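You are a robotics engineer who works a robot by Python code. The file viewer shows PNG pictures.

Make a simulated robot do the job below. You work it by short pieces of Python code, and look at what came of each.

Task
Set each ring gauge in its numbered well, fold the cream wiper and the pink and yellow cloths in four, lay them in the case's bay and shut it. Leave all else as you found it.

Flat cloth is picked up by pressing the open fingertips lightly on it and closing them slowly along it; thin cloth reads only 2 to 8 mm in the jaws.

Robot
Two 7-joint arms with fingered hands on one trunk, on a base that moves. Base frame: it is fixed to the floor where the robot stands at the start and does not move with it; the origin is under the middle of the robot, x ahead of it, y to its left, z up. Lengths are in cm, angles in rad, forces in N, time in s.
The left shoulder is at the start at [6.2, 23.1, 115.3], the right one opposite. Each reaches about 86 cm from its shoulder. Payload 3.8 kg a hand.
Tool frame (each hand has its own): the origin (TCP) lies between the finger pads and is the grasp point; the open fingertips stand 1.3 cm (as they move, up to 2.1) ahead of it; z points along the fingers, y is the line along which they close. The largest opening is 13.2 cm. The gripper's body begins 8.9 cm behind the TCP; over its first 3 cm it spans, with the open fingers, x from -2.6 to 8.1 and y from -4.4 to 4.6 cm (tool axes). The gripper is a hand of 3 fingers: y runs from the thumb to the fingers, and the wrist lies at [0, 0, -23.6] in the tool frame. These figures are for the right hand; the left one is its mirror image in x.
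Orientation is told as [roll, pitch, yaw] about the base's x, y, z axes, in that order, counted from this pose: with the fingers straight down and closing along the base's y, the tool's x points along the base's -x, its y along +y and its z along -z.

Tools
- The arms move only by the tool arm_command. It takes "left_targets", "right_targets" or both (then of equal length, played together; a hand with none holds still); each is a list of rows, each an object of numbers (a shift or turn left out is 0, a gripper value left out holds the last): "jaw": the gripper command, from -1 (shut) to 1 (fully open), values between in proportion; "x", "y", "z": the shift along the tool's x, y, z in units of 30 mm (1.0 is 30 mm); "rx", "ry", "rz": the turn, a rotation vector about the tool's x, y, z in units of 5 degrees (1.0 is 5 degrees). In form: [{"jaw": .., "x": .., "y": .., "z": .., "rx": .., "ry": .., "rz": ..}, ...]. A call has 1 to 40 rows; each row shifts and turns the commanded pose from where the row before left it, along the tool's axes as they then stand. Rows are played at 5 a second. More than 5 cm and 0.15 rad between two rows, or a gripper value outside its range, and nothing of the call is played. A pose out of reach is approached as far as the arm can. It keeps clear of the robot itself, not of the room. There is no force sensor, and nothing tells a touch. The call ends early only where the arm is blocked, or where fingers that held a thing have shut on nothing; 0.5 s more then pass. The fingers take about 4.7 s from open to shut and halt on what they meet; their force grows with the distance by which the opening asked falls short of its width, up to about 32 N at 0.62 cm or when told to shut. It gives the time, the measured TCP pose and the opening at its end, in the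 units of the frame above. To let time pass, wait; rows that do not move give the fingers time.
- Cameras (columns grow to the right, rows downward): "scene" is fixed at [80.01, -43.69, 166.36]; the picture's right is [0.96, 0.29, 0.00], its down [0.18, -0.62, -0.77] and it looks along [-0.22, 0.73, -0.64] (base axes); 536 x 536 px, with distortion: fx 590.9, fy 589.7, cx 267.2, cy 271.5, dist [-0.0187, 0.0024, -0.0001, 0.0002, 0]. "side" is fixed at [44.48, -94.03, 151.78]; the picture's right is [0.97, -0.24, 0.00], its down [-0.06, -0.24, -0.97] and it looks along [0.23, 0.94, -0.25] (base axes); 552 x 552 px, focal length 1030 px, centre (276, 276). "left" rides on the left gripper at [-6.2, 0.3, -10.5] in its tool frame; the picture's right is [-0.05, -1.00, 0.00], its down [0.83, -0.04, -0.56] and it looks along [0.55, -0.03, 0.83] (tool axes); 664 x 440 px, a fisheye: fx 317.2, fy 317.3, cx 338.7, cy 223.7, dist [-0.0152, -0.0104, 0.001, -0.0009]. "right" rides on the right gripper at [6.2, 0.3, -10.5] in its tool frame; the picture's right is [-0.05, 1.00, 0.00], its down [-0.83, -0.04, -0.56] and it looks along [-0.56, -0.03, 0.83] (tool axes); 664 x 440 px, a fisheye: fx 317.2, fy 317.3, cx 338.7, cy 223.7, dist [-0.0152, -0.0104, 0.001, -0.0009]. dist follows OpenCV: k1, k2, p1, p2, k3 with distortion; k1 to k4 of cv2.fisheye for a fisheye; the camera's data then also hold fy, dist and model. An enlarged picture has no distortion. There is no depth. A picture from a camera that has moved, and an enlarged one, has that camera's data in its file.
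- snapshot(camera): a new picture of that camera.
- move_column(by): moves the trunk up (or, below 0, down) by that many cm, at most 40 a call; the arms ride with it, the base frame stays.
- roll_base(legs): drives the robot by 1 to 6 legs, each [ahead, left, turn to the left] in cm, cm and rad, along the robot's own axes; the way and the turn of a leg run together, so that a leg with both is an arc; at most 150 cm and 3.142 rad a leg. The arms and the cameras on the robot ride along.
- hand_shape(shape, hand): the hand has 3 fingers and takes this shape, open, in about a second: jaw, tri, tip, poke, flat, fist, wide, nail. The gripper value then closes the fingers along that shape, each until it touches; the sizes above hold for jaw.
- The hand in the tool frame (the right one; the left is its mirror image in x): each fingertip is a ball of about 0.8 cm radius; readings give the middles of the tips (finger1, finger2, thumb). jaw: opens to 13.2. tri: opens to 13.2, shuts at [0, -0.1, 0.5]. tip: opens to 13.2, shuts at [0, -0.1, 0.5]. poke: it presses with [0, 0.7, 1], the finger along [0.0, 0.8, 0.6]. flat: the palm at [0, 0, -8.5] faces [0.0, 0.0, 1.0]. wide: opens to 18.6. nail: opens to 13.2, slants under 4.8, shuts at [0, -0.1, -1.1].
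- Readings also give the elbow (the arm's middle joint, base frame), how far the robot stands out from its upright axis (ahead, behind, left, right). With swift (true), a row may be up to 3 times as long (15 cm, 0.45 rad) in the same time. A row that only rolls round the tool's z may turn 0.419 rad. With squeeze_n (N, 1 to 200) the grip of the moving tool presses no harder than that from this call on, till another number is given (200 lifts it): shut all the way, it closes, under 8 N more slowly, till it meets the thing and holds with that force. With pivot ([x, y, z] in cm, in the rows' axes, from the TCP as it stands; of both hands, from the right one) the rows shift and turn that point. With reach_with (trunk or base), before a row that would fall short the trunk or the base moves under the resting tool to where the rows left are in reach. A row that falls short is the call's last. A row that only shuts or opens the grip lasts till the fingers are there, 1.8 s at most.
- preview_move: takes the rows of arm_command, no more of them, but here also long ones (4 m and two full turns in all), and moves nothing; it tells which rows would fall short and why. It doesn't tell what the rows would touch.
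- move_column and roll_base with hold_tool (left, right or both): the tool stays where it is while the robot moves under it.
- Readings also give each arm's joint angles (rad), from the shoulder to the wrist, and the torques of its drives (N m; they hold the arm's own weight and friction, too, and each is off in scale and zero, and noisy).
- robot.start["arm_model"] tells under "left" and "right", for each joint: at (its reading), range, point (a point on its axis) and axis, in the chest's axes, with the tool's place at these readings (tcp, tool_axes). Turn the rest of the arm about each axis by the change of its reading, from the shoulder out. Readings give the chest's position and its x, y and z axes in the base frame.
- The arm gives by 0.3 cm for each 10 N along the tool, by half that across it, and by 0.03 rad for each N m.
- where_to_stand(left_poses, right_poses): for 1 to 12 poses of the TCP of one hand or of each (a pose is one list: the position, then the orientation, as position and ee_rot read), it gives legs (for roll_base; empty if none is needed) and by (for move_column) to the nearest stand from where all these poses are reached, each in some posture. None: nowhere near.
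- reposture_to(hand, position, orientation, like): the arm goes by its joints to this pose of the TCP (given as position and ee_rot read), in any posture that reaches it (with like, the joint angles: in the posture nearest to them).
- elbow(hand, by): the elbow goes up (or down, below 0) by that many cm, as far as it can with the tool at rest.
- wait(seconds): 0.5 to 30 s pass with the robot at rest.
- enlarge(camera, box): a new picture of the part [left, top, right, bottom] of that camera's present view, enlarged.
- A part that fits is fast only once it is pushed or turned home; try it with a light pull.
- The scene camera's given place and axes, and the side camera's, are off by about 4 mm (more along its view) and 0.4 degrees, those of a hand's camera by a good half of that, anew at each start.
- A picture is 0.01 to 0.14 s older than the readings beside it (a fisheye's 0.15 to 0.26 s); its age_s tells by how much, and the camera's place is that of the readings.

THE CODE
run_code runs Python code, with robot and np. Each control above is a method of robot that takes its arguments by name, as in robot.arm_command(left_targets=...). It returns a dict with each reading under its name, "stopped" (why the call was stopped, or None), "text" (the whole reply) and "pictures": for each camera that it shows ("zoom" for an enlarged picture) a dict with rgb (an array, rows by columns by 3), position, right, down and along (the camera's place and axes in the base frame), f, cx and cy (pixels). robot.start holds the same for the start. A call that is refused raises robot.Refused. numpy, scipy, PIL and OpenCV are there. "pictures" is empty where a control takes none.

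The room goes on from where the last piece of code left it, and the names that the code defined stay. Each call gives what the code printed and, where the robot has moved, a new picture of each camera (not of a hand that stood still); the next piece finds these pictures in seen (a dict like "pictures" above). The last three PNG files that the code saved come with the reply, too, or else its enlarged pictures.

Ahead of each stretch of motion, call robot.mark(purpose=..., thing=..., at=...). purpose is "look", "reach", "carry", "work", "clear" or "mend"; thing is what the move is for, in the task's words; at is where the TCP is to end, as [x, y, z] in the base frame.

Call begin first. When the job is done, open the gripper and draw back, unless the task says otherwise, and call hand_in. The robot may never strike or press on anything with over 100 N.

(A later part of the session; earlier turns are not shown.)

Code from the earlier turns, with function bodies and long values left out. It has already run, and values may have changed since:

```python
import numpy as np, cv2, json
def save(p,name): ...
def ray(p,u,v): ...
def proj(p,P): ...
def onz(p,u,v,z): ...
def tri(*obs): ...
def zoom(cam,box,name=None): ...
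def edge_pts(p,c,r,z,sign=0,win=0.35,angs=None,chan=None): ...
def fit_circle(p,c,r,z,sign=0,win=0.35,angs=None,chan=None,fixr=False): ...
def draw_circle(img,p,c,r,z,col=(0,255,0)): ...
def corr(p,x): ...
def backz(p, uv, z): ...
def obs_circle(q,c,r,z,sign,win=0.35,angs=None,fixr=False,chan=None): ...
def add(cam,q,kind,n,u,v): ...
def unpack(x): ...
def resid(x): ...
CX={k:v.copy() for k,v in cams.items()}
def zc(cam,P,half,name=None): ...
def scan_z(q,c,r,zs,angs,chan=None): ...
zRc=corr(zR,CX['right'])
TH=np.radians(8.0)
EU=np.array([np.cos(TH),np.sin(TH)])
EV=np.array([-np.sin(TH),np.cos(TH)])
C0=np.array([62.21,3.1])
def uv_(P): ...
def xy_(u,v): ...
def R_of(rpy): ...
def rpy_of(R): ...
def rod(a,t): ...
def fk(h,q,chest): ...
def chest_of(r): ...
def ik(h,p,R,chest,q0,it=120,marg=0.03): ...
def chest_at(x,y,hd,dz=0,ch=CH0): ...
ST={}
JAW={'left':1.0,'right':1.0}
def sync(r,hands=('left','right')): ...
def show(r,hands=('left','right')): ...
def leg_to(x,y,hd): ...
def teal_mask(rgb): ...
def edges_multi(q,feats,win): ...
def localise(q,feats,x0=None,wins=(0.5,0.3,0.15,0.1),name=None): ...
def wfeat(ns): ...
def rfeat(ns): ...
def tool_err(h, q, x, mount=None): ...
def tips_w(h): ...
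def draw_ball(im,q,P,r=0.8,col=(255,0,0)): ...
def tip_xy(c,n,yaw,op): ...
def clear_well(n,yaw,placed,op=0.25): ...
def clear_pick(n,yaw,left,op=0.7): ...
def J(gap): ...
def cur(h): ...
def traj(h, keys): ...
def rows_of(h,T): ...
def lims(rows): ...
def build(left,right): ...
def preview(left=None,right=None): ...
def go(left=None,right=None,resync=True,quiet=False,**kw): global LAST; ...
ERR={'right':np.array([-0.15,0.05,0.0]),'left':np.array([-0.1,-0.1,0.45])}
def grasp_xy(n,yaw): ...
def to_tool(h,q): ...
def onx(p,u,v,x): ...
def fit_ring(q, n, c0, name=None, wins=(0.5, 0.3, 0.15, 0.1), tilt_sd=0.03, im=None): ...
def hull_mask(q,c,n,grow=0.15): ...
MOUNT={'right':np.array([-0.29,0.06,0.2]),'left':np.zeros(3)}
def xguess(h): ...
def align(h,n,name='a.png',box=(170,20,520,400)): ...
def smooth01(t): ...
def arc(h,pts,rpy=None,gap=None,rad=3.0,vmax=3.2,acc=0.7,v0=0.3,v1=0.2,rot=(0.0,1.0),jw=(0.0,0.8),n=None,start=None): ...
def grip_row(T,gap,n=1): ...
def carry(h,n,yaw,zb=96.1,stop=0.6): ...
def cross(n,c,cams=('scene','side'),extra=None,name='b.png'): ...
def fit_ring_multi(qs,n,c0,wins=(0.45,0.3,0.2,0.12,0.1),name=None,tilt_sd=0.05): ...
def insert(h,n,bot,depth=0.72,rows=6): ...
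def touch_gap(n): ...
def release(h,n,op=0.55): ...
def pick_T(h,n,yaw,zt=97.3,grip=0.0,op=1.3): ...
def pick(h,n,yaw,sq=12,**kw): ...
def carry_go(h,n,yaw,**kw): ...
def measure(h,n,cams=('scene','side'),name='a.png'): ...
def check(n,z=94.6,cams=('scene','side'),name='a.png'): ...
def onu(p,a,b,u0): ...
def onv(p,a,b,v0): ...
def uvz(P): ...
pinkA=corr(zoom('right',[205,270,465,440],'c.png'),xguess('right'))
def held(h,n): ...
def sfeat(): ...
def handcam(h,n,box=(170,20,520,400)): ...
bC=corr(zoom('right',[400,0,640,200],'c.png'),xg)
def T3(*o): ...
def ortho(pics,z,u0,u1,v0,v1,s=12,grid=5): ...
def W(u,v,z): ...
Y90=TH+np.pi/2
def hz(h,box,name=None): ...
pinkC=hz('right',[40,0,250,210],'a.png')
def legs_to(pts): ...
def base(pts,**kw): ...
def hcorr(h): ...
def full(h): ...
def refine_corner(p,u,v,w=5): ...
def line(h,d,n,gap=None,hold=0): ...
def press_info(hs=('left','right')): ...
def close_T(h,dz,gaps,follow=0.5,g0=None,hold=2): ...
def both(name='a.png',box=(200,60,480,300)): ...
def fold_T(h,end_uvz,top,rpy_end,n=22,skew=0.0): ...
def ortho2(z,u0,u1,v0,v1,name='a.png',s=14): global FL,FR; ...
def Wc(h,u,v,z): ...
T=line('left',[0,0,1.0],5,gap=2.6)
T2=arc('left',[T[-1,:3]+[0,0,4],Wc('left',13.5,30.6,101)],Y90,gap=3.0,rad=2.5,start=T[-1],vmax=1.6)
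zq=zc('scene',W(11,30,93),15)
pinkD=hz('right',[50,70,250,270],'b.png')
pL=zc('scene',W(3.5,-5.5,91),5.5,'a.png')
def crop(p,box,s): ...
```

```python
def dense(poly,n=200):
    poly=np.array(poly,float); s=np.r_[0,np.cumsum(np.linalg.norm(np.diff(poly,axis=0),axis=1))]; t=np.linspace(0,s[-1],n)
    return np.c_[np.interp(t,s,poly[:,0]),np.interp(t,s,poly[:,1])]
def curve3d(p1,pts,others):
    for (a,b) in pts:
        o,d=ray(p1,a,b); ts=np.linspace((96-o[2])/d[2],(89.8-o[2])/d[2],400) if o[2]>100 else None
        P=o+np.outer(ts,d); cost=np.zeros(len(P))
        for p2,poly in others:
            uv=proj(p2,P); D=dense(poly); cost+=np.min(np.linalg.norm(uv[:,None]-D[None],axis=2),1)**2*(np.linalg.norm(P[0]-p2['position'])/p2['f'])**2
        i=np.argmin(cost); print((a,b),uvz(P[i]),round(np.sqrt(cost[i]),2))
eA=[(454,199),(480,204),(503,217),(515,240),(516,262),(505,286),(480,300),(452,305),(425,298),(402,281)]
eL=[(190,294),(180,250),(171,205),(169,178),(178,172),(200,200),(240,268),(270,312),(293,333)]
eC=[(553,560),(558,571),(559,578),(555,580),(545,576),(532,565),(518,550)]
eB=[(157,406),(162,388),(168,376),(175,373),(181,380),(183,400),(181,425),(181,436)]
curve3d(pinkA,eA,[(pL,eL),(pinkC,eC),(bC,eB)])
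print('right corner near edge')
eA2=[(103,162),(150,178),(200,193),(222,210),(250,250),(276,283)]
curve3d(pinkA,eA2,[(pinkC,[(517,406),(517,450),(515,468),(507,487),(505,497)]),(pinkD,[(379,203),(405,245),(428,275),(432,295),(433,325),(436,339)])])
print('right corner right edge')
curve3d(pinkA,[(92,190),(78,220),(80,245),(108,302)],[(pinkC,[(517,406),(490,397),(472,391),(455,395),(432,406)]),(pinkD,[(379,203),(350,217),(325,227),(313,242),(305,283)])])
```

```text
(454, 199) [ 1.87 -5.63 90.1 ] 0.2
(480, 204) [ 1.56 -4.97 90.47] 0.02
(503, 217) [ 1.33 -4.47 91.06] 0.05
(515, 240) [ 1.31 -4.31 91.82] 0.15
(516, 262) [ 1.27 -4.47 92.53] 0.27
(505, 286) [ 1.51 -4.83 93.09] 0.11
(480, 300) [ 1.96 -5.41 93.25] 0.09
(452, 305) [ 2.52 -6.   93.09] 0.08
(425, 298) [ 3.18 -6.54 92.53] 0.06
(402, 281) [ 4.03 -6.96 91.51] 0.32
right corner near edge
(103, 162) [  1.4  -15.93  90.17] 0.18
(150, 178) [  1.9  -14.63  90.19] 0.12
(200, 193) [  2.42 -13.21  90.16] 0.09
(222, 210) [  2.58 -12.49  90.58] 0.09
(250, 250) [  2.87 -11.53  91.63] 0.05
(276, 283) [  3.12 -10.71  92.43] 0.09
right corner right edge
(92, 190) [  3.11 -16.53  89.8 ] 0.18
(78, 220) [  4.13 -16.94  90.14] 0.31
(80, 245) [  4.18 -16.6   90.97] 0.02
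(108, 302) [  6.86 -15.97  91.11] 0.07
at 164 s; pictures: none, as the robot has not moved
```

```python
def ik_path(h,T,chest,q0):
    q=np.array(q0); out=[]
    for v in T:
        q,e,pt=ik(h,v[:3],R_of(v[3:6]),chest,q,it=40); out.append((q.copy(),e,pt))
    return out
for vb_ in (-10,-16,-22):
  ch=chest_at(*xy_(-45.5,vb_),TH)
  for az,tl in ((27,50),(20,50),(20,42),(12,45)):
    R=R_of([0,-np.radians(tl),TH+np.radians(az)]); 
    for back in (10,0):
        p=W(2.2,-4.6,91.9)-R[:,2]*back
        q,e,pt=ik('left',p,R,ch,ST['left_joint angles']); print(vb_,az,tl,back,round(e,1),q,'elbow',uvz(pt[3]),'wrist',uvz(pt[5]))
print(uv_(R[:2,2]+C0),R[2,2])
```

```text
-10 27 50 10 0.0 [ 2.55  0.4  -1.82  2.16 -1.69  1.61  1.11] elbow [-12.87   5.48 132.43] wrist [-20.76 -16.3  113.52]
-10 27 50 0 0.0 [ 2.35  0.47 -1.97  2.07 -1.96  1.55  1.04] elbow [ -9.15   9.11 126.85] wrist [-13.94 -12.82 107.09]
-10 20 50 10 0.0 [ 2.54  0.46 -1.82  2.28 -1.8   1.6   1.08] elbow [-12.45   7.57 132.56] wrist [-22.01 -13.41 113.52]
-10 20 50 0 0.0 [ 2.33  0.52 -1.97  2.15 -2.08  1.53  0.99] elbow [ -8.85  11.07 126.6 ] wrist [-14.82 -10.79 107.09]
-10 20 42 10 0.0 [ 2.48  0.61 -1.73  2.24 -1.74  1.55  0.9 ] elbow [-11.62  12.37 132.12] wrist [-18.95 -12.3  116.89]
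-10 20 42 0 0.0 [ 2.28  0.63 -1.87  2.13 -2.01  1.48  0.84] elbow [ -8.56  14.62 125.93] wrist [-12.66 -10.01 109.46]
-10 12 45 10 0.0 [ 2.48  0.64 -1.76  2.37 -1.88  1.55  0.9 ] elbow [-11.58  13.61 132.06] wrist [-21.06  -9.55 115.68]
-10 12 45 0 0.0 [ 2.26  0.66 -1.89  2.22 -2.16  1.47  0.8 ] elbow [ -8.52  15.89 125.59] wrist [-14.15  -8.08 108.61]
-16 27 50 10 0.0 [ 2.54  0.56 -1.88  2.34 -1.77  1.61  1.15] elbow [-12.33   4.71 133.06] wrist [-20.76 -16.3  113.52]
-16 27 50 0 0.0 [ 2.31  0.65 -2.01  2.23 -2.08  1.57  1.04] elbow [ -8.88   9.24 126.64] wrist [-13.93 -12.82 107.09]
-16 20 50 10 0.0 [ 2.53  0.63 -1.89  2.45 -1.88  1.59  1.11] elbow [-12.29   6.93 133.15] wrist [-22.   -13.44 113.52]
-16 20 50 0 0.0 [ 2.28  0.71 -2.    2.3  -2.21  1.56  0.96] elbow [ -8.92  11.51 126.12] wrist [-14.81 -10.8  107.09]
-16 20 42 10 0.0 [ 2.46  0.8  -1.78  2.41 -1.81  1.55  0.89] elbow [-12.19  12.51 132.15] wrist [-18.94 -12.31 116.89]
-16 20 42 0 0.0 [ 2.22  0.82 -1.89  2.27 -2.12  1.49  0.79] elbow [ -9.36  15.16 125.27] wrist [-12.66 -10.01 109.46]
-16 12 45 10 3.0 [ 2.49  0.83 -1.85  2.48 -1.96  1.51  0.88] elbow [-12.85  13.64 132.74] wrist [-19.84 -10.15 116.02]
-16 12 45 0 0.0 [ 2.2   0.87 -1.91  2.35 -2.27  1.48  0.74] elbow [ -9.62  16.74 124.67] wrist [-14.14  -8.08 108.61]
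-22 27 50 10 1.2 [ 2.54  0.74 -1.97  2.48 -1.88  1.59  1.15] elbow [-12.82   4.41 133.59] wrist [-20.27 -16.57 113.62]
-22 27 50 0 0.0 [ 2.25  0.86 -2.03  2.35 -2.23  1.59  0.97] elbow [ -9.83  10.26 125.65] wrist [-13.93 -12.83 107.09]
-22 20 50 10 7.7 [ 2.59  0.8  -2.05  2.48 -2.01  1.52  1.1 ] elbow [-14.03   6.42 134.73] wrist [-18.82 -14.85 114.27]
-22 20 50 0 0.0 [ 2.21  0.94 -2.02  2.41 -2.35  1.57  0.87] elbow [-10.48  12.82 124.91] wrist [-14.8  -10.81 107.09]
-22 20 42 10 3.6 [ 2.48  1.01 -1.87  2.48 -1.9   1.51  0.82] elbow [-14.5   13.01 132.28] wrist [-17.38 -12.75 117.37]
-22 20 42 0 0.0 [ 2.15  1.04 -1.88  2.37 -2.23  1.49  0.69] elbow [-11.72  16.13 123.96] wrist [-12.65 -10.02 109.46]
-22 12 45 10 11.9 [ 2.56  1.07 -2.02  2.48 -2.08  1.43  0.8 ] elbow [-16.4   14.56 133.65] wrist [-16.11 -10.42 117.21]
-22 12 45 0 0.0 [ 2.11  1.1  -1.89  2.44 -2.39  1.46  0.61] elbow [-12.55  18.01 123.13] wrist [-14.12  -8.09 108.62]
[0.69 0.15] -0.7071067811865472
at 164 s; pictures: none, as the robot has not moved
```

```python
rpL=[0,-np.radians(45),TH+np.radians(22)]; RL=R_of(rpL)
tgt=W(2.2,-4.6,91.9); pre=tgt-RL[:,2]*10
p0=pre+np.r_[EV*30,0]-ERR['left']
T=arc('left',[Wc('left',3,28,103),p0],rpL,gap=2.6,rad=6,n=21)
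preview(left=T)
robot.mark(purpose='reach',thing='pink cloth',at=list(map(float,tgt)))
r=go(left=T)
r=base([(-45.5,-11)])
zc('scene',W(0,-7,93),11,'a.png'); lp=hz('left',[230,90,440,300],'b.png')
```

```text
{'left_targets': (21, array([1.69, 0.1 ]))}
every row is in reach
left fingertips at the last pose, as now bent (base frame): [[54.3, 28.1, 99.0], [52.9, 27.3, 97.3], [55.9, 23.5, 98.3]]
t 168.5 stopped None
left [54.46, 25.46, 98.54] [0.002, -0.787, 0.519] gap 2.63 tips [[-1.22, 2.24, 0.51], [1.17, 2.23, 0.58], [0.09, -2.27, 0.41]] q [2.539, 0.534, -1.84, 2.262, -1.756, 1.501, 1.016] elb [43.79, 40.21, 133.9]
t 171.5 stopped None
left [58.63, -4.35, 98.53] [0.004, -0.787, 0.506] gap 2.63 tips [[-1.22, 2.24, 0.51], [1.17, 2.23, 0.58], [0.09, -2.27, 0.41]] q [2.539, 0.534, -1.84, 2.26, -1.754, 1.501, 1.014] elb [48.21, 10.61, 133.91]
right [55.11, -29.29, 105.92] [-0.002, 0.004, 1.093] gap 8.81 tips [[1.14, 5.24, 0.5], [-1.23, 5.3, 0.44], [0.01, -5.43, 0.33]] q [1.953, 1.438, -1.042, 2.272, 2.056, -1.716, -1.18] elb [49.89, -58.11, 124.1]
base uv [-45.78 -10.5 ] heading 7.91 out [44.0, 28.0, 29.0, 55.0]
at 171 s; pictures: scene, right, left, side, a.png, b.png
```

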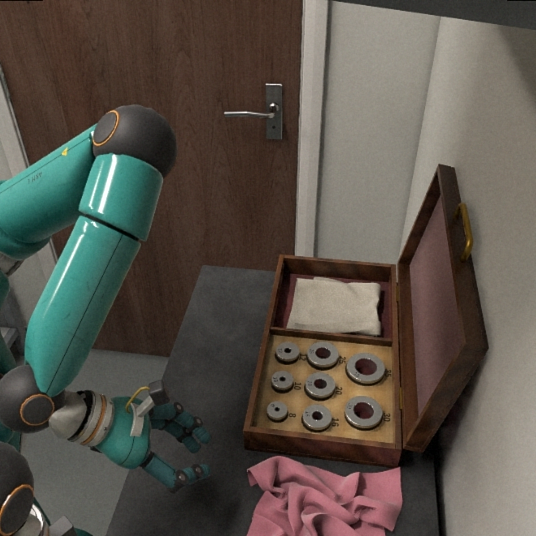

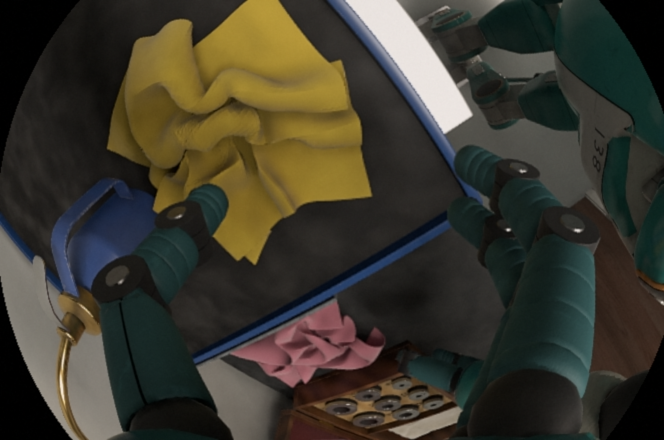

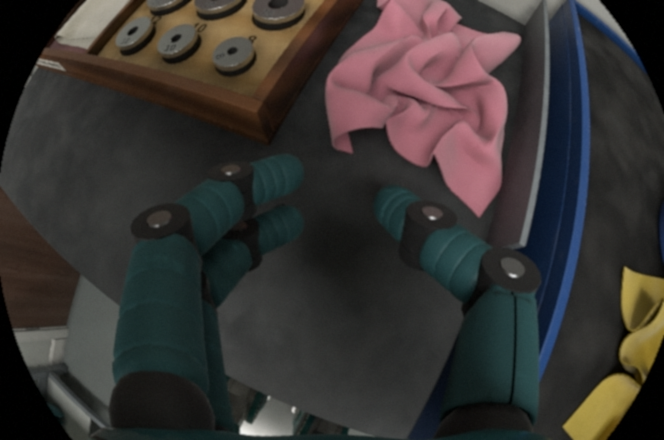

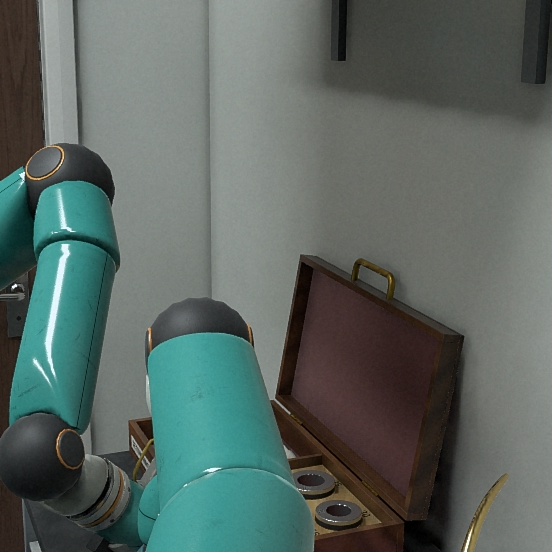

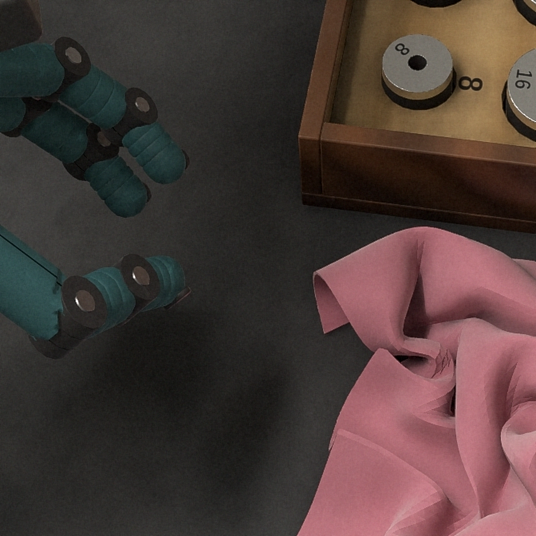

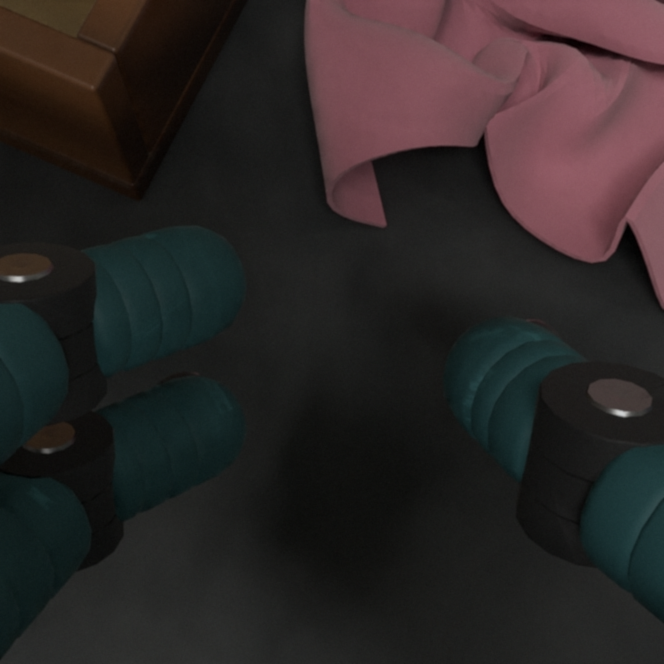

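```python
yelA=hz('right',[90,0,400,290],'c.png')
print('corner L seen from left cam',T3((lp,386,226),(pL,190,294)))
def finger_pts(h,v,gap):
    R=R_of(v[3:6]); g=gap/2+0.85; P={}
    dip=min(g+1.9,g+1.5+0.12*(3.57-g)); 
    for nm,p in dict(f1=(1.2,g,0.5),f2=(-1.2,g,0.5),th=(0,-g-0.1,0.4),f1d=(1.2,dip,-1.0),f2d=(-1.2,dip,-1.0),thd=(0,-g-1.2,-1.55),f1p=(1.2,dip+1.3,-4.4),f2p=(-1.2,dip+1.3,-4.4),thp=(0,-g-3.2,-4.4)).items():
        P[nm]=uvz(v[:3]+ERR[h]+R@np.array(p))
    return P
az=np.radians(28); dirv=np.array([np.cos(az),np.sin(az)]); nrm=np.array([-np.sin(az),np.cos(az)])
rpL=[0,-np.radians(54),TH+az]; RL=R_of(rpL)
tuv=np.array([1.3,-4.35])+1.2*dirv-0.1*nrm
tg=Wc('left',*tuv,92.28); en=Wc('left',*(tuv-3.8*dirv),92.45)
T=arc('left',[en,tg],rpL,gap=1.4,rad=2.2,vmax=1.3,acc=0.4,v1=0.15,rot=(0,0.6),jw=(0,0.5)); T=np.vstack([T,T[-1:]])
for k,p in finger_pts('left',T[-1],1.4).items(): print(k,p)
preview(left=T)
```

```text
corner L seen from left cam (array([ 1.83, -6.06, 90.52]), [0.19, 0.19])
f1 [ 1.41 -2.65 91.02]
f2 [ 2.66 -1.99 92.96]
th [ 3.47 -5.18 92.04]
f1d [-0.48 -1.68 91.9 ]
f2d [ 0.77 -1.02 93.84]
thd [ 2.59 -6.89 93.19]
f1p [-3.52 -1.82 93.9 ]
f2p [-2.27 -1.16 95.84]
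thp [ 1.49 -9.74 94.87]
{'left_targets': (13, array([1.21, 0.04]))}
every row is in reach
left fingertips at the last pose, as now bent (base frame): [[64.4, 2.5, 92.6], [63.3, 1.7, 90.6], [66.4, -1.6, 91.7]]
at 171 s; pictures: scene, side, c.png
```

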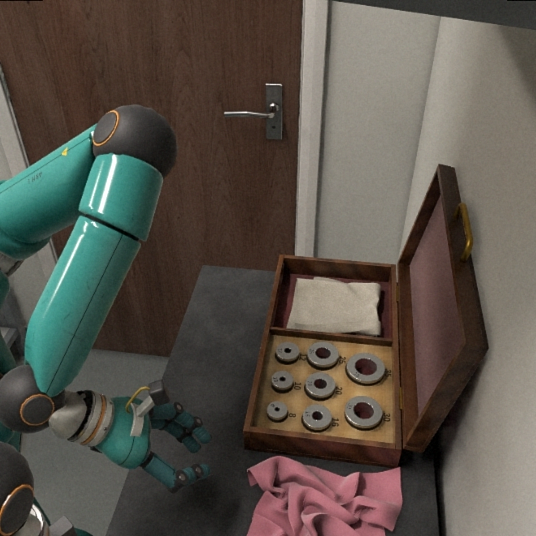

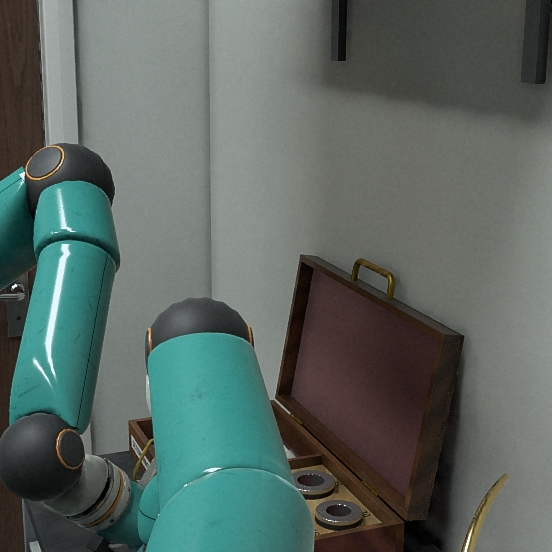

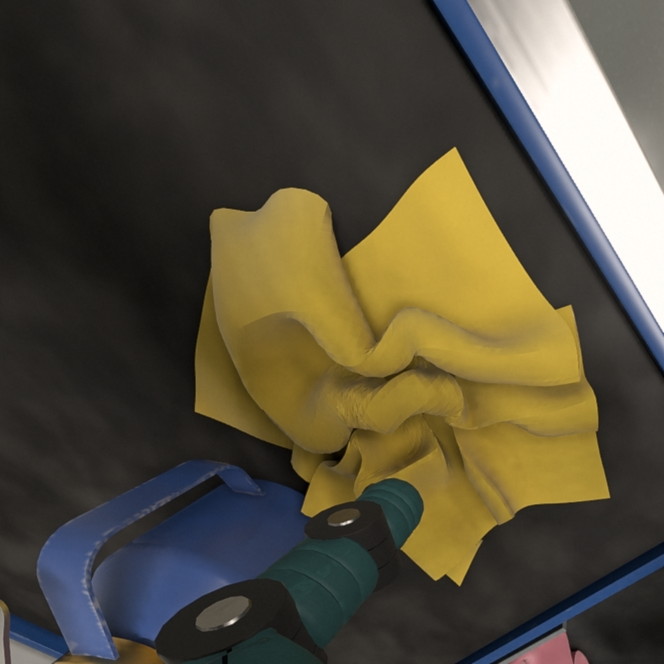

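```python
def tips_overlay(h,cams=('scene',),half=5,name='a.png'):
    T_=tips_w(h)+ERR[h]; tl=[]
    for cam in cams:
        qq=zc(cam,T_.mean(0),half); im=qq['rgb'].copy()
        for P in T_: draw_ball(im,qq,P)
        tl.append(cv2.resize(im,(600,600))); print(cam,'px/cm',qq['f']/np.linalg.norm(T_.mean(0)-qq['position'])*600/im.shape[0])
    save(np.hstack(tl),name)
tips_overlay('left')
q=zoom('left',[90,0,540,250])
x,info=localise(q,sfeat(),x0=hcorr('left'),wins=(0.5,0.35,0.2,0.12),name='b.png'); print(x[:3],np.degrees(x[3:]),info,'tcp err',tool_err('left',q,x)-R_of(ST['left_ee_rot'])@MOUNT['left'])
```

```text
scene px/cm 60.06542718838067
[ 0.06 -0.21  0.44] [-0.26 -0.44  0.43] (512, 0.54, 0.047) tcp err [ 0.09 -0.16  0.46]
at 171 s; pictures: a.png, b.png
```

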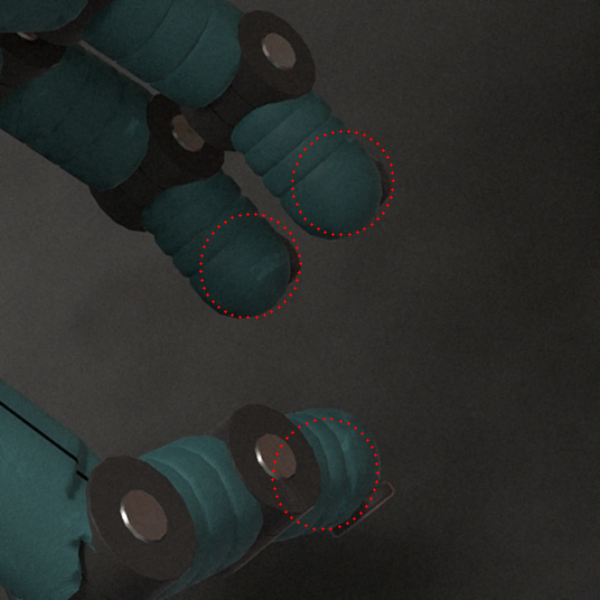

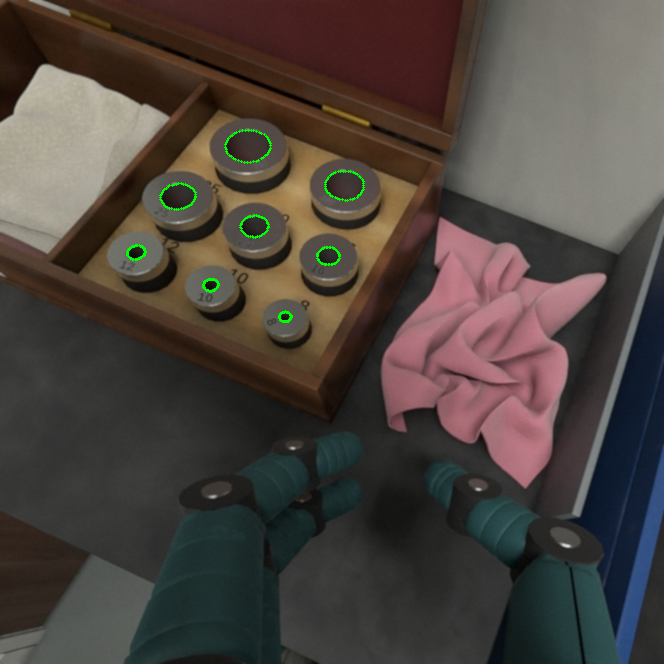

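```python
ERR['left']=np.array([0.15,-0.27,0.42])
tuv=np.array([1.3,-4.35])+1.05*dirv-0.38*nrm
tg=Wc('left',*tuv,92.28); en=Wc('left',*(tuv-3.8*dirv),92.4)
T=arc('left',[en,tg],rpL,gap=1.4,rad=2.2,vmax=1.3,acc=0.4,v1=0.15,rot=(0,0.6),jw=(0,0.5)); T=np.vstack([T,T[-1:]])
robot.mark(purpose='reach',thing='pink cloth',at=list(map(float,tg)))
r=go(left=T)
zc('scene',W(2,-5,92),6,'a.png'); lp=hz('left',[230,90,440,300],'b.png')
```

```text
t 174.3 stopped None
left [65.07, -0.3, 91.83] [0.004, -0.944, 0.625] gap 1.33 tips [[-1.22, 1.45, 0.69], [1.2, 1.46, 0.47], [-0.03, -1.61, 0.4]] q [2.398, 0.401, -2.075, 2.079, -1.965, 1.522, 1.136] elb [51.29, 8.19, 128.11]
at 174 s; pictures: scene, left, side, a.png, b.png
```

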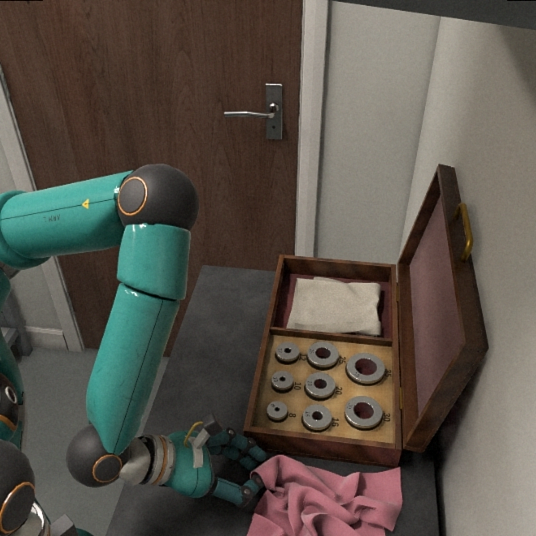

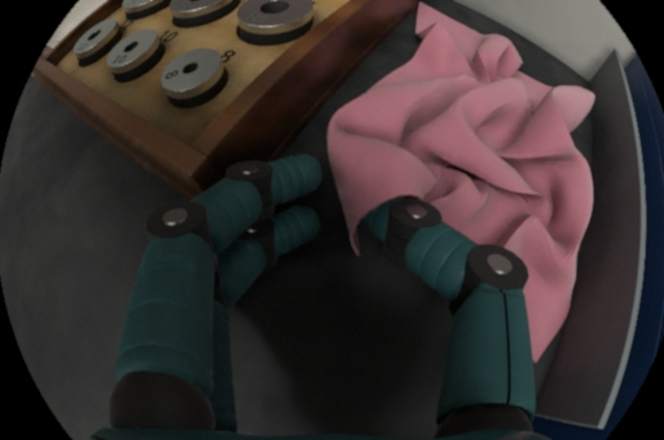

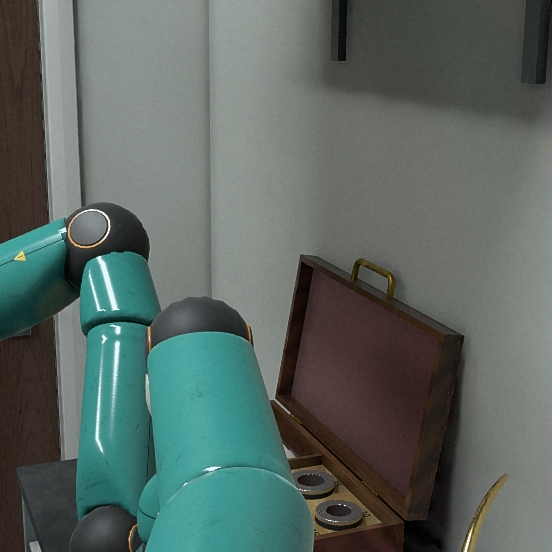

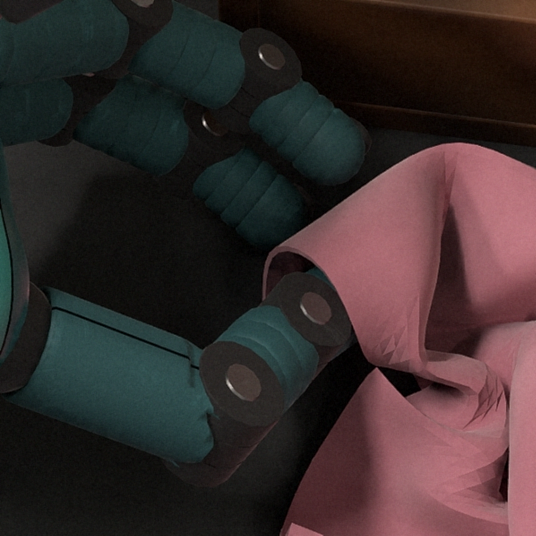

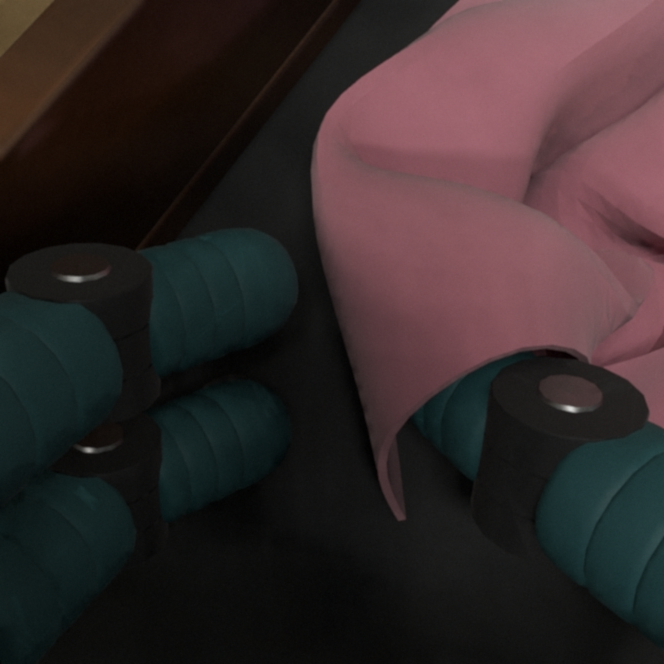

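```python
robot.mark(purpose='reach',thing='pink cloth',at=list(map(float,cur('left')[:3])))
s=np.r_[cur('left'),JAW['left']]; s[:3]+=np.r_[(0.3*dirv-0.25*nrm)@np.array([EU,EV]),0.05]
T=np.array([s,s]); T[1,6]=-1
r=go(left=T,squeeze_n=25)
zc('scene',W(2,-5,92),6,'a.png'); lp=hz('left',[230,90,440,300],'b.png')
```

```text
t 175.8 stopped None
left [65.39, -0.31, 91.94] [0.002, -0.944, 0.627] gap 0.0 tips [[-1.28, 0.58, 0.61], [1.18, 0.15, 0.5], [-0.01, -0.58, 0.41]] q [2.398, 0.403, -2.075, 2.07, -1.967, 1.517, 1.126] elb [51.32, 8.2, 128.21]
at 176 s; pictures: scene, left, side, a.png, b.png
```

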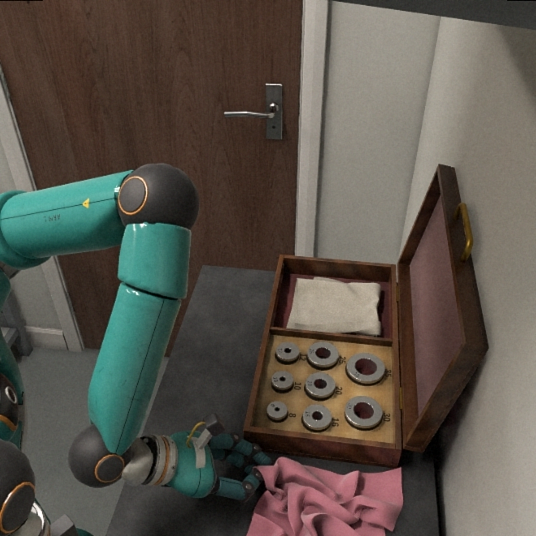

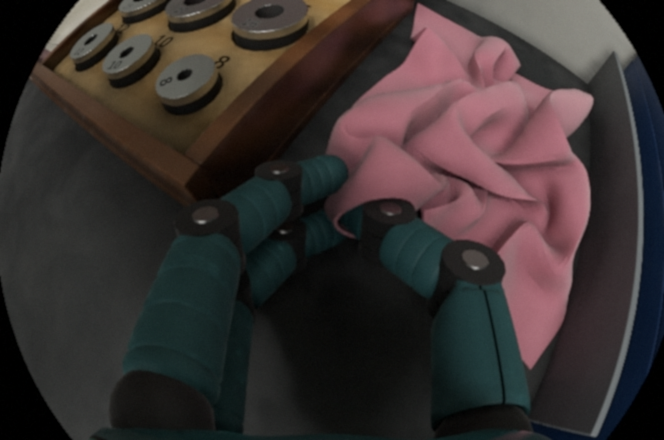

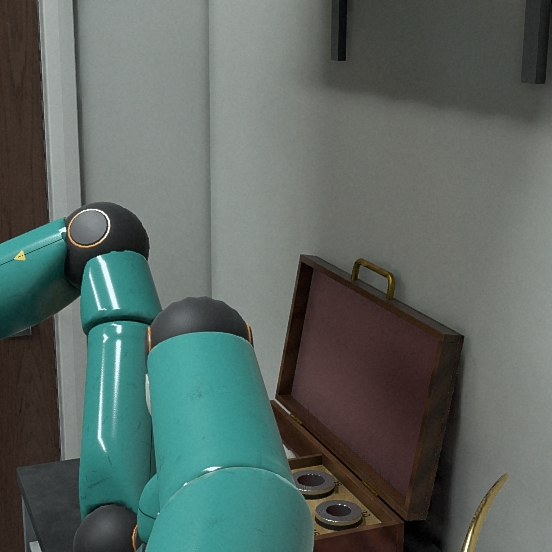

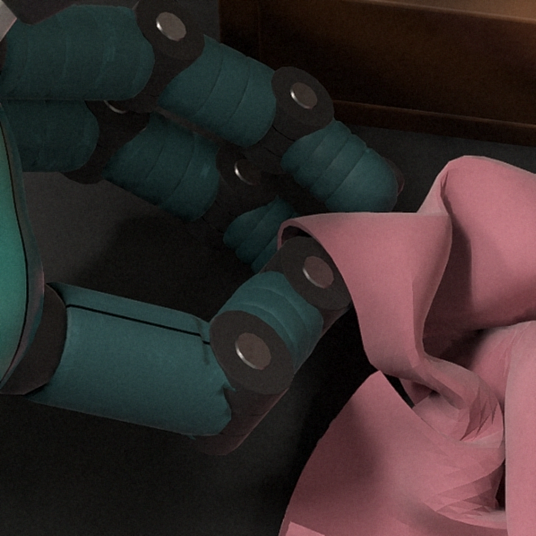

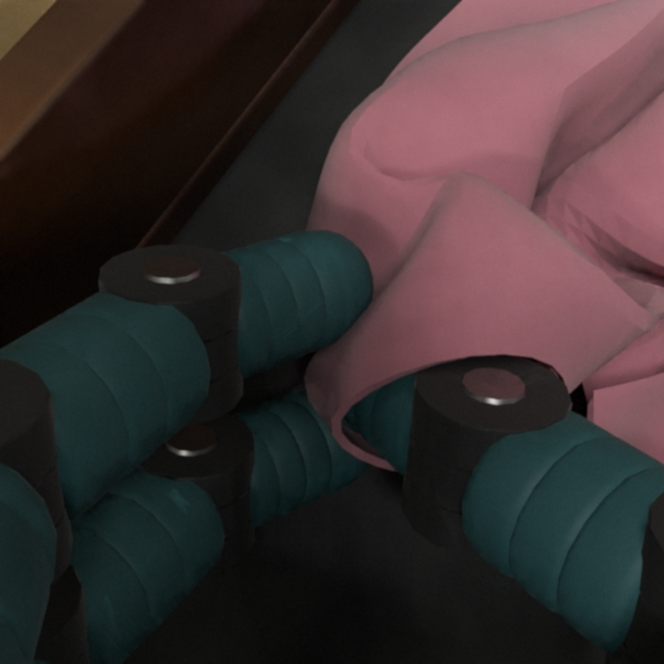

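```python
YM90=TH-np.pi/2
TL=arc('left',[Wc('left',-1.5,-5,95.5),Wc('left',-7,2,97.5)],[0,0,YM90],rad=3,n=28,rot=(0.05,1))
yR=TH-np.radians(80)
TR=arc('right',[Wc('right',-6,-27,106),Wc('right',4.2,-14.9,104),Wc('right',4.3,-14.9,96)],[0,0,yR],gap=3.0,rad=[5,4],n=33,rot=(0,0.85),jw=(0,0.35),acc=0.12)
TR=np.vstack([TR,TR[-1:]])
for i in range(0,34,4): 
    a=TL[min(i,27)]; b=TR[i]; print(i,uvz(a[:3]),uvz(a[:3]-R_of(a[3:6])[:,2]*23.6),uvz(b[:3]))
preview(left=TL,right=TR)
```

```text
0 [ 2.57 -3.84 92.02] [-14.3  -12.83 105.86] [-11.28 -30.9  105.92]
4 [ 1.56 -4.05 92.75] [-15.51 -11.01 107.48] [ -9.42 -29.57 105.95]
8 [-0.4  -4.29 94.15] [-16.55  -5.61 111.31] [ -6.42 -27.13 105.85]
12 [-3.05 -2.85 95.59] [-14.89   1.38 115.56] [ -2.64 -23.21 105.36]
16 [-4.82 -0.63 96.25] [-10.45   5.21 118.41] [  1.03 -18.86 104.64]
20 [-6.08  0.98 96.71] [ -7.4    4.54 120.  ] [  3.73 -15.67 103.  ]
24 [-6.86  1.96 96.99] [ -6.91   2.75 120.57] [  4.34 -14.99  99.68]
28 [-7.11  2.29 97.08] [ -7.11   2.29 120.68] [  4.37 -14.99  97.28]
32 [-7.11  2.29 97.08] [ -7.11   2.29 120.68] [  4.39 -14.99  96.  ]
{'left_targets': (34, array([0.9 , 0.13])), 'right_targets': (34, array([1.54, 0.12]))}
every row is in reach
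left fingertips at the last pose, as now bent (base frame): [[55.5, 3.2, 96.4], [54.8, 5.5, 96.6], [54.4, 4.2, 96.6]]
right fingertips at the last pose, as now bent (base frame): [[73.3, -8.3, 95.5], [74.1, -10.6, 95.5], [63.5, -12.8, 95.6]]
at 176 s; pictures: scene, side
```

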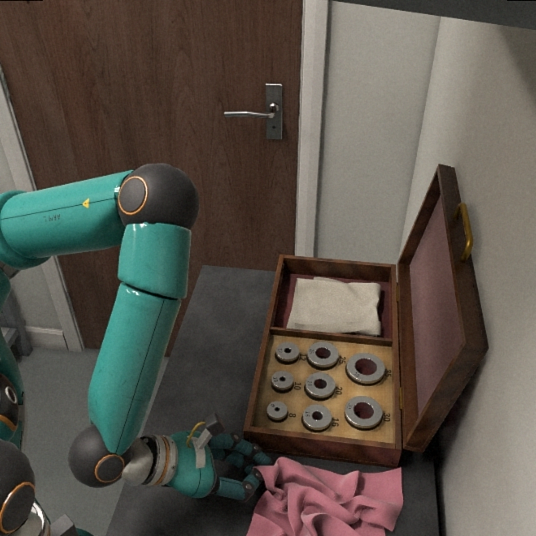

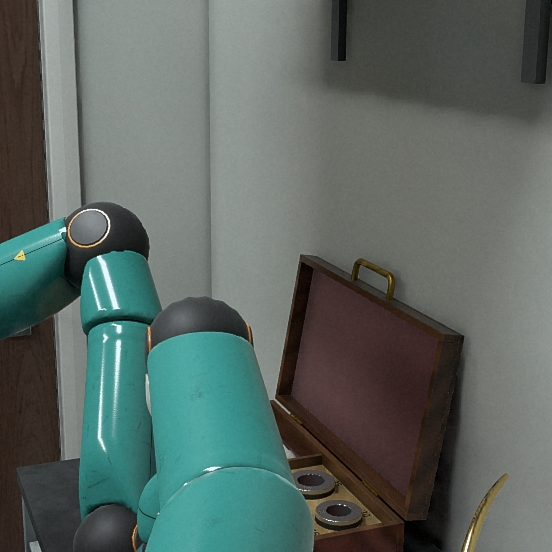

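```python
robot.mark(purpose='reach',thing='pink cloth',at=list(map(float,W(4.3,-14.9,91.3))))
r=go(left=TL,right=TR)
zc('scene',W(0,-6,93),14,'a.png'); rp=hz('right',[200,0,480,280],'b.png'); lp=hz('left',[200,40,480,320],'c.png')
```

```text
t 182.8 stopped None
left [54.89, 4.33, 97.05] [-0.004, -0.005, -1.431] gap 0.0 tips [[-1.23, 0.34, 0.6], [1.25, -0.03, 0.4], [0.0, -0.45, 0.29]] q [2.499, 1.117, -1.998, 2.171, -1.138, 1.101, -1.834] elb [41.81, 28.39, 133.0]
right [68.64, -11.07, 96.01] [-0.004, -0.002, -1.255] gap 2.96 tips [[1.21, 2.23, 0.45], [-1.13, 2.3, 0.56], [-0.02, -2.42, 0.36]] q [2.051, 0.785, -1.473, 1.587, 1.812, -1.473, 1.042] elb [59.6, -39.39, 121.9]
at 183 s; pictures: scene, right, left, side, a.png, b.png, c.png
```

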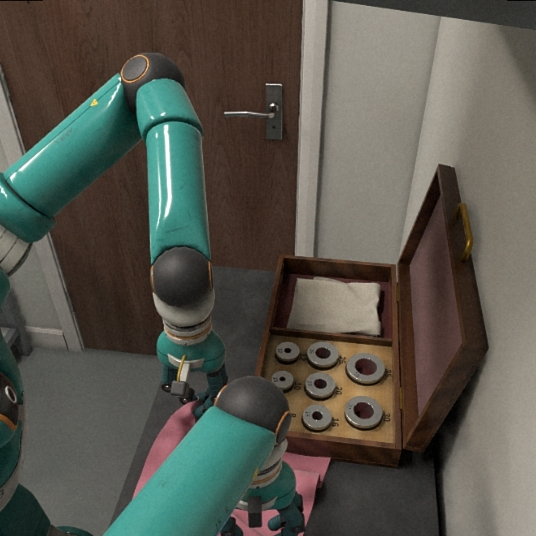

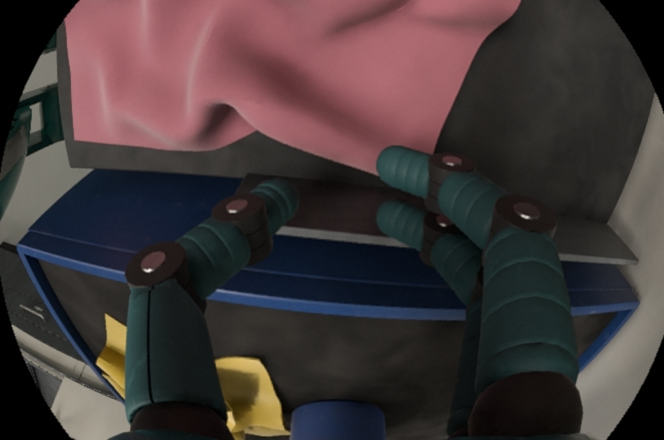

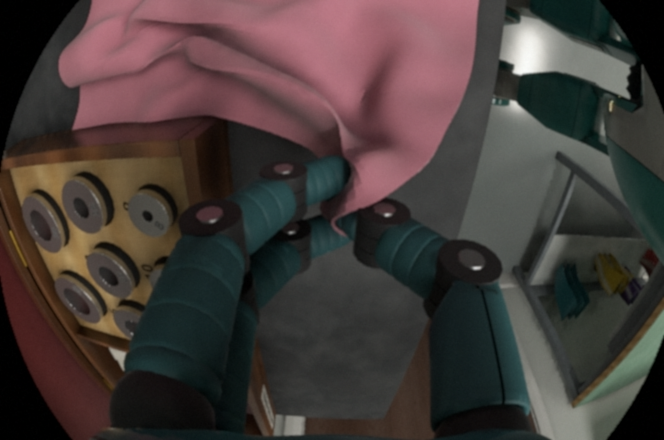

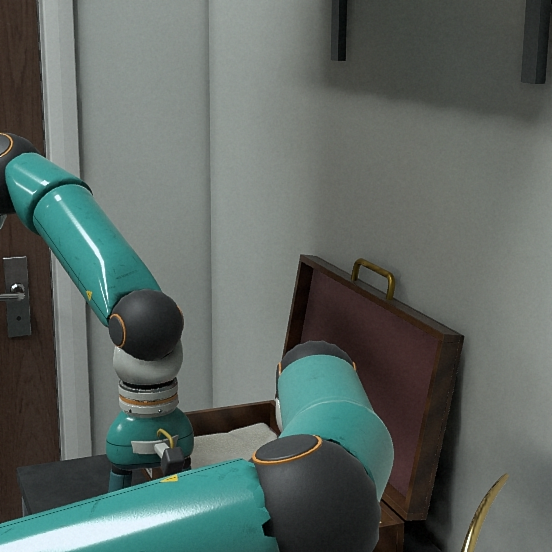

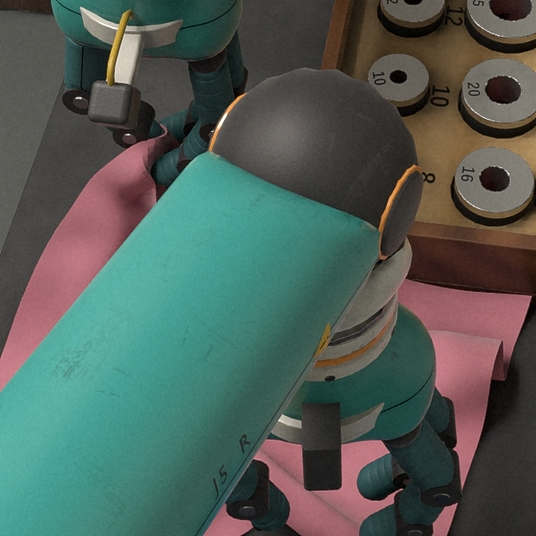

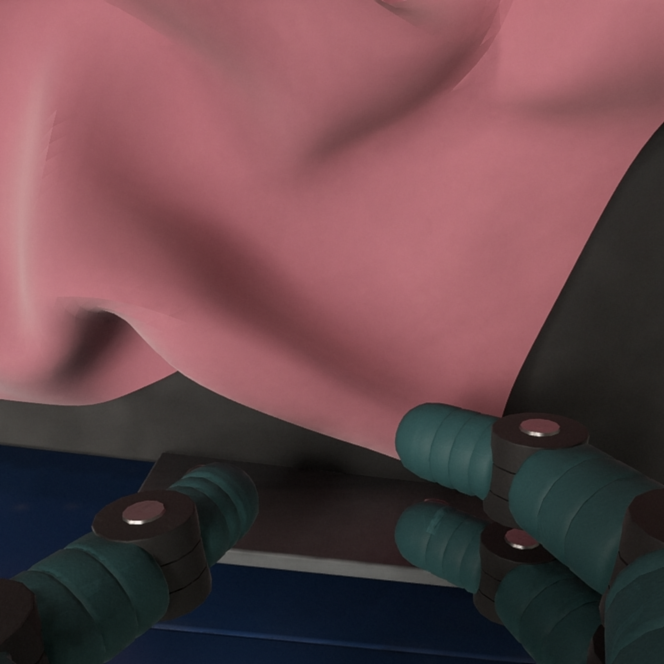

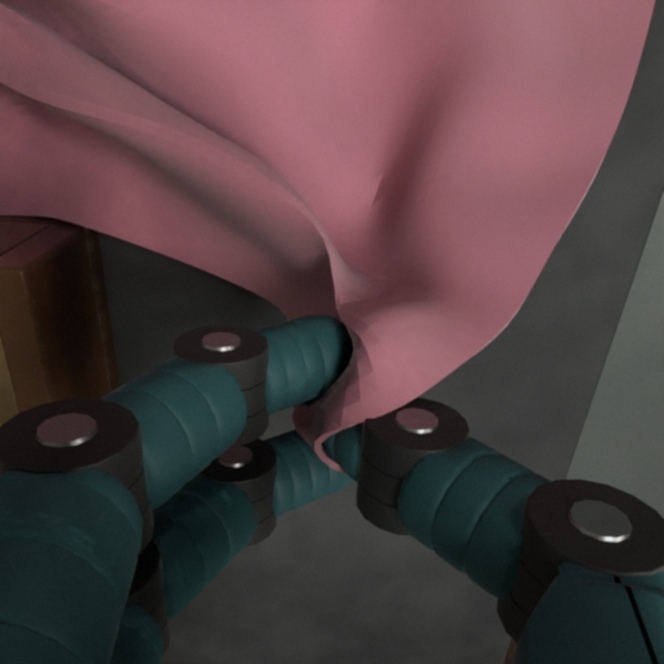

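```python
FR,FL=full('right'),full('left')
rw=hz('right',[40,0,300,200],'b.png'); lw=hz('left',[300,0,560,200],'c.png')
save(np.hstack([ortho([rw,FR],90.3,-20,16,-22,8,s=16),ortho([lw,FL],90.3,-20,16,-22,8,s=16)]),'a.png')
```

```text
at 183 s; pictures: b.png, c.png, a.png
```

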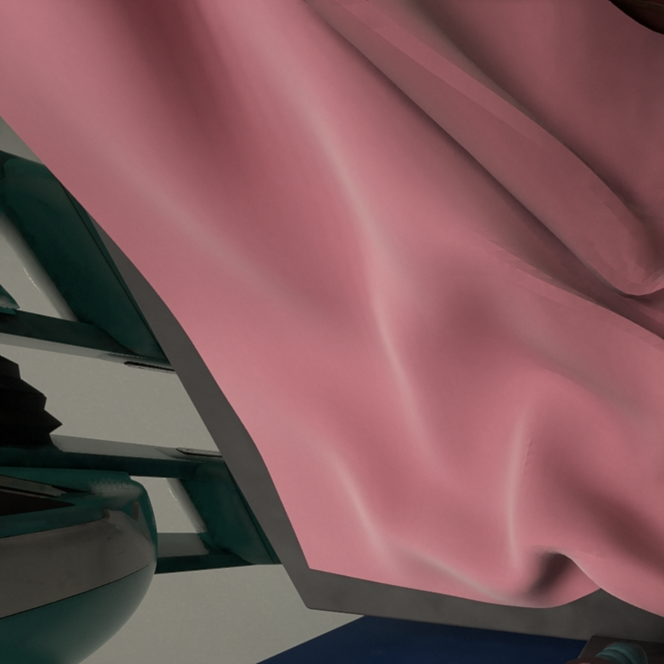

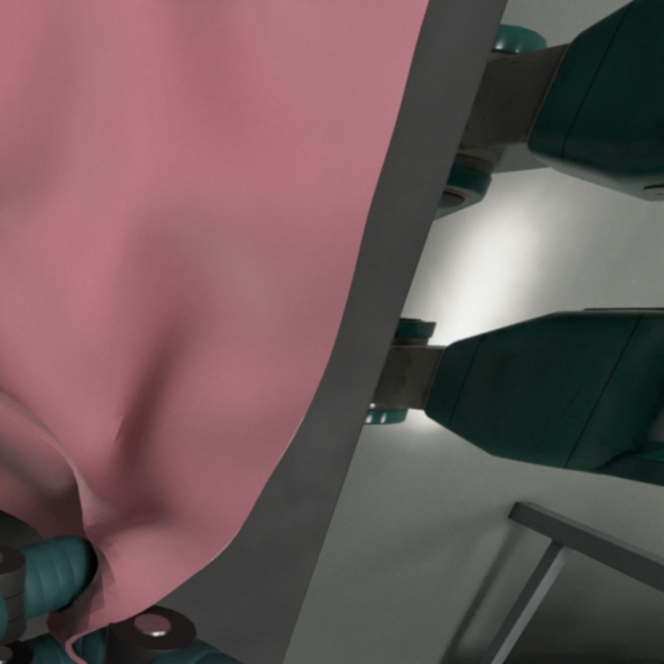

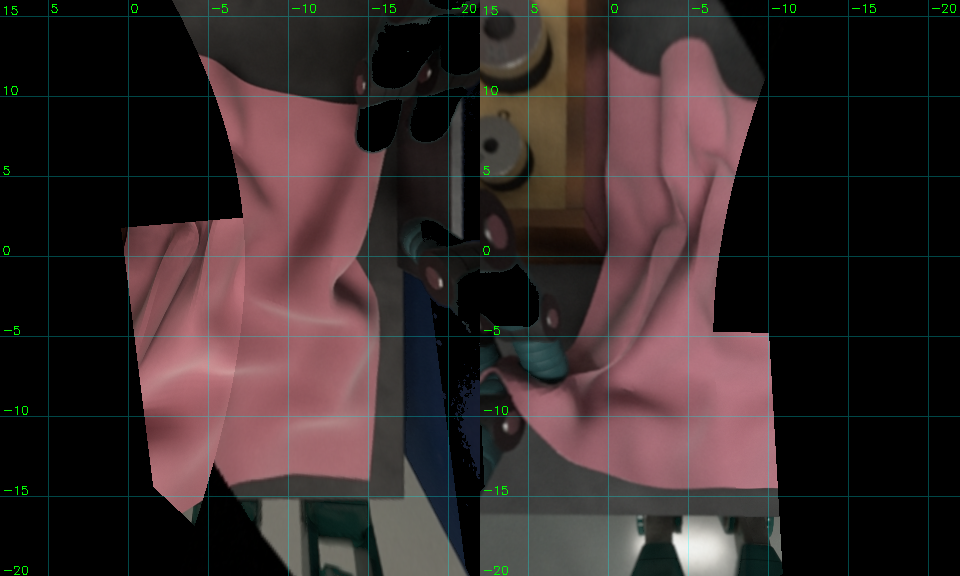

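```python
cR=np.array([-14.3,-14.9]); yR=TH-np.radians(50); dg=np.array([np.sin(np.radians(50)),np.cos(np.radians(50))])
t=cR+dg*2.9
TR=arc('right',[Wc('right',-3,-13,97.3),Wc('right',*t,96.5),Wc('right',*t,93.6)],[0,0,yR],rad=[4,2.5],vmax=2.2,rot=(0.3,0.95)); TR=np.vstack([TR,TR[-1:],TR[-1:]])
preview(right=TR)
robot.mark(purpose='reach',thing='pink cloth',at=list(map(float,W(*t,91.3))))
r=go(right=TR)
rp=hz('right',[200,40,480,320],'b.png'); FR=full('right'); save(ortho([FR,rp],90.25,-20,0,-22,-4,s=30),'a.png')
```

```text
{'right_targets': (14, array([2.12, 0.1 ]))}
every row is in reach
right fingertips at the last pose, as now bent (base frame): [[52.8, -9.1, 93.1], [54.6, -10.6, 93.1], [50.6, -13.3, 93.1]]
t 185.7 stopped None
right [52.14, -11.49, 93.52] [0.003, 0.0, -0.737] gap 2.92 tips [[1.22, 2.33, 0.51], [-1.13, 2.3, 0.56], [-0.02, -2.42, 0.36]] q [2.054, 0.806, -1.447, 2.171, 1.737, -1.377, 1.087] elb [59.41, -40.09, 122.4]
at 186 s; pictures: scene, right, side, b.png, a.png
```

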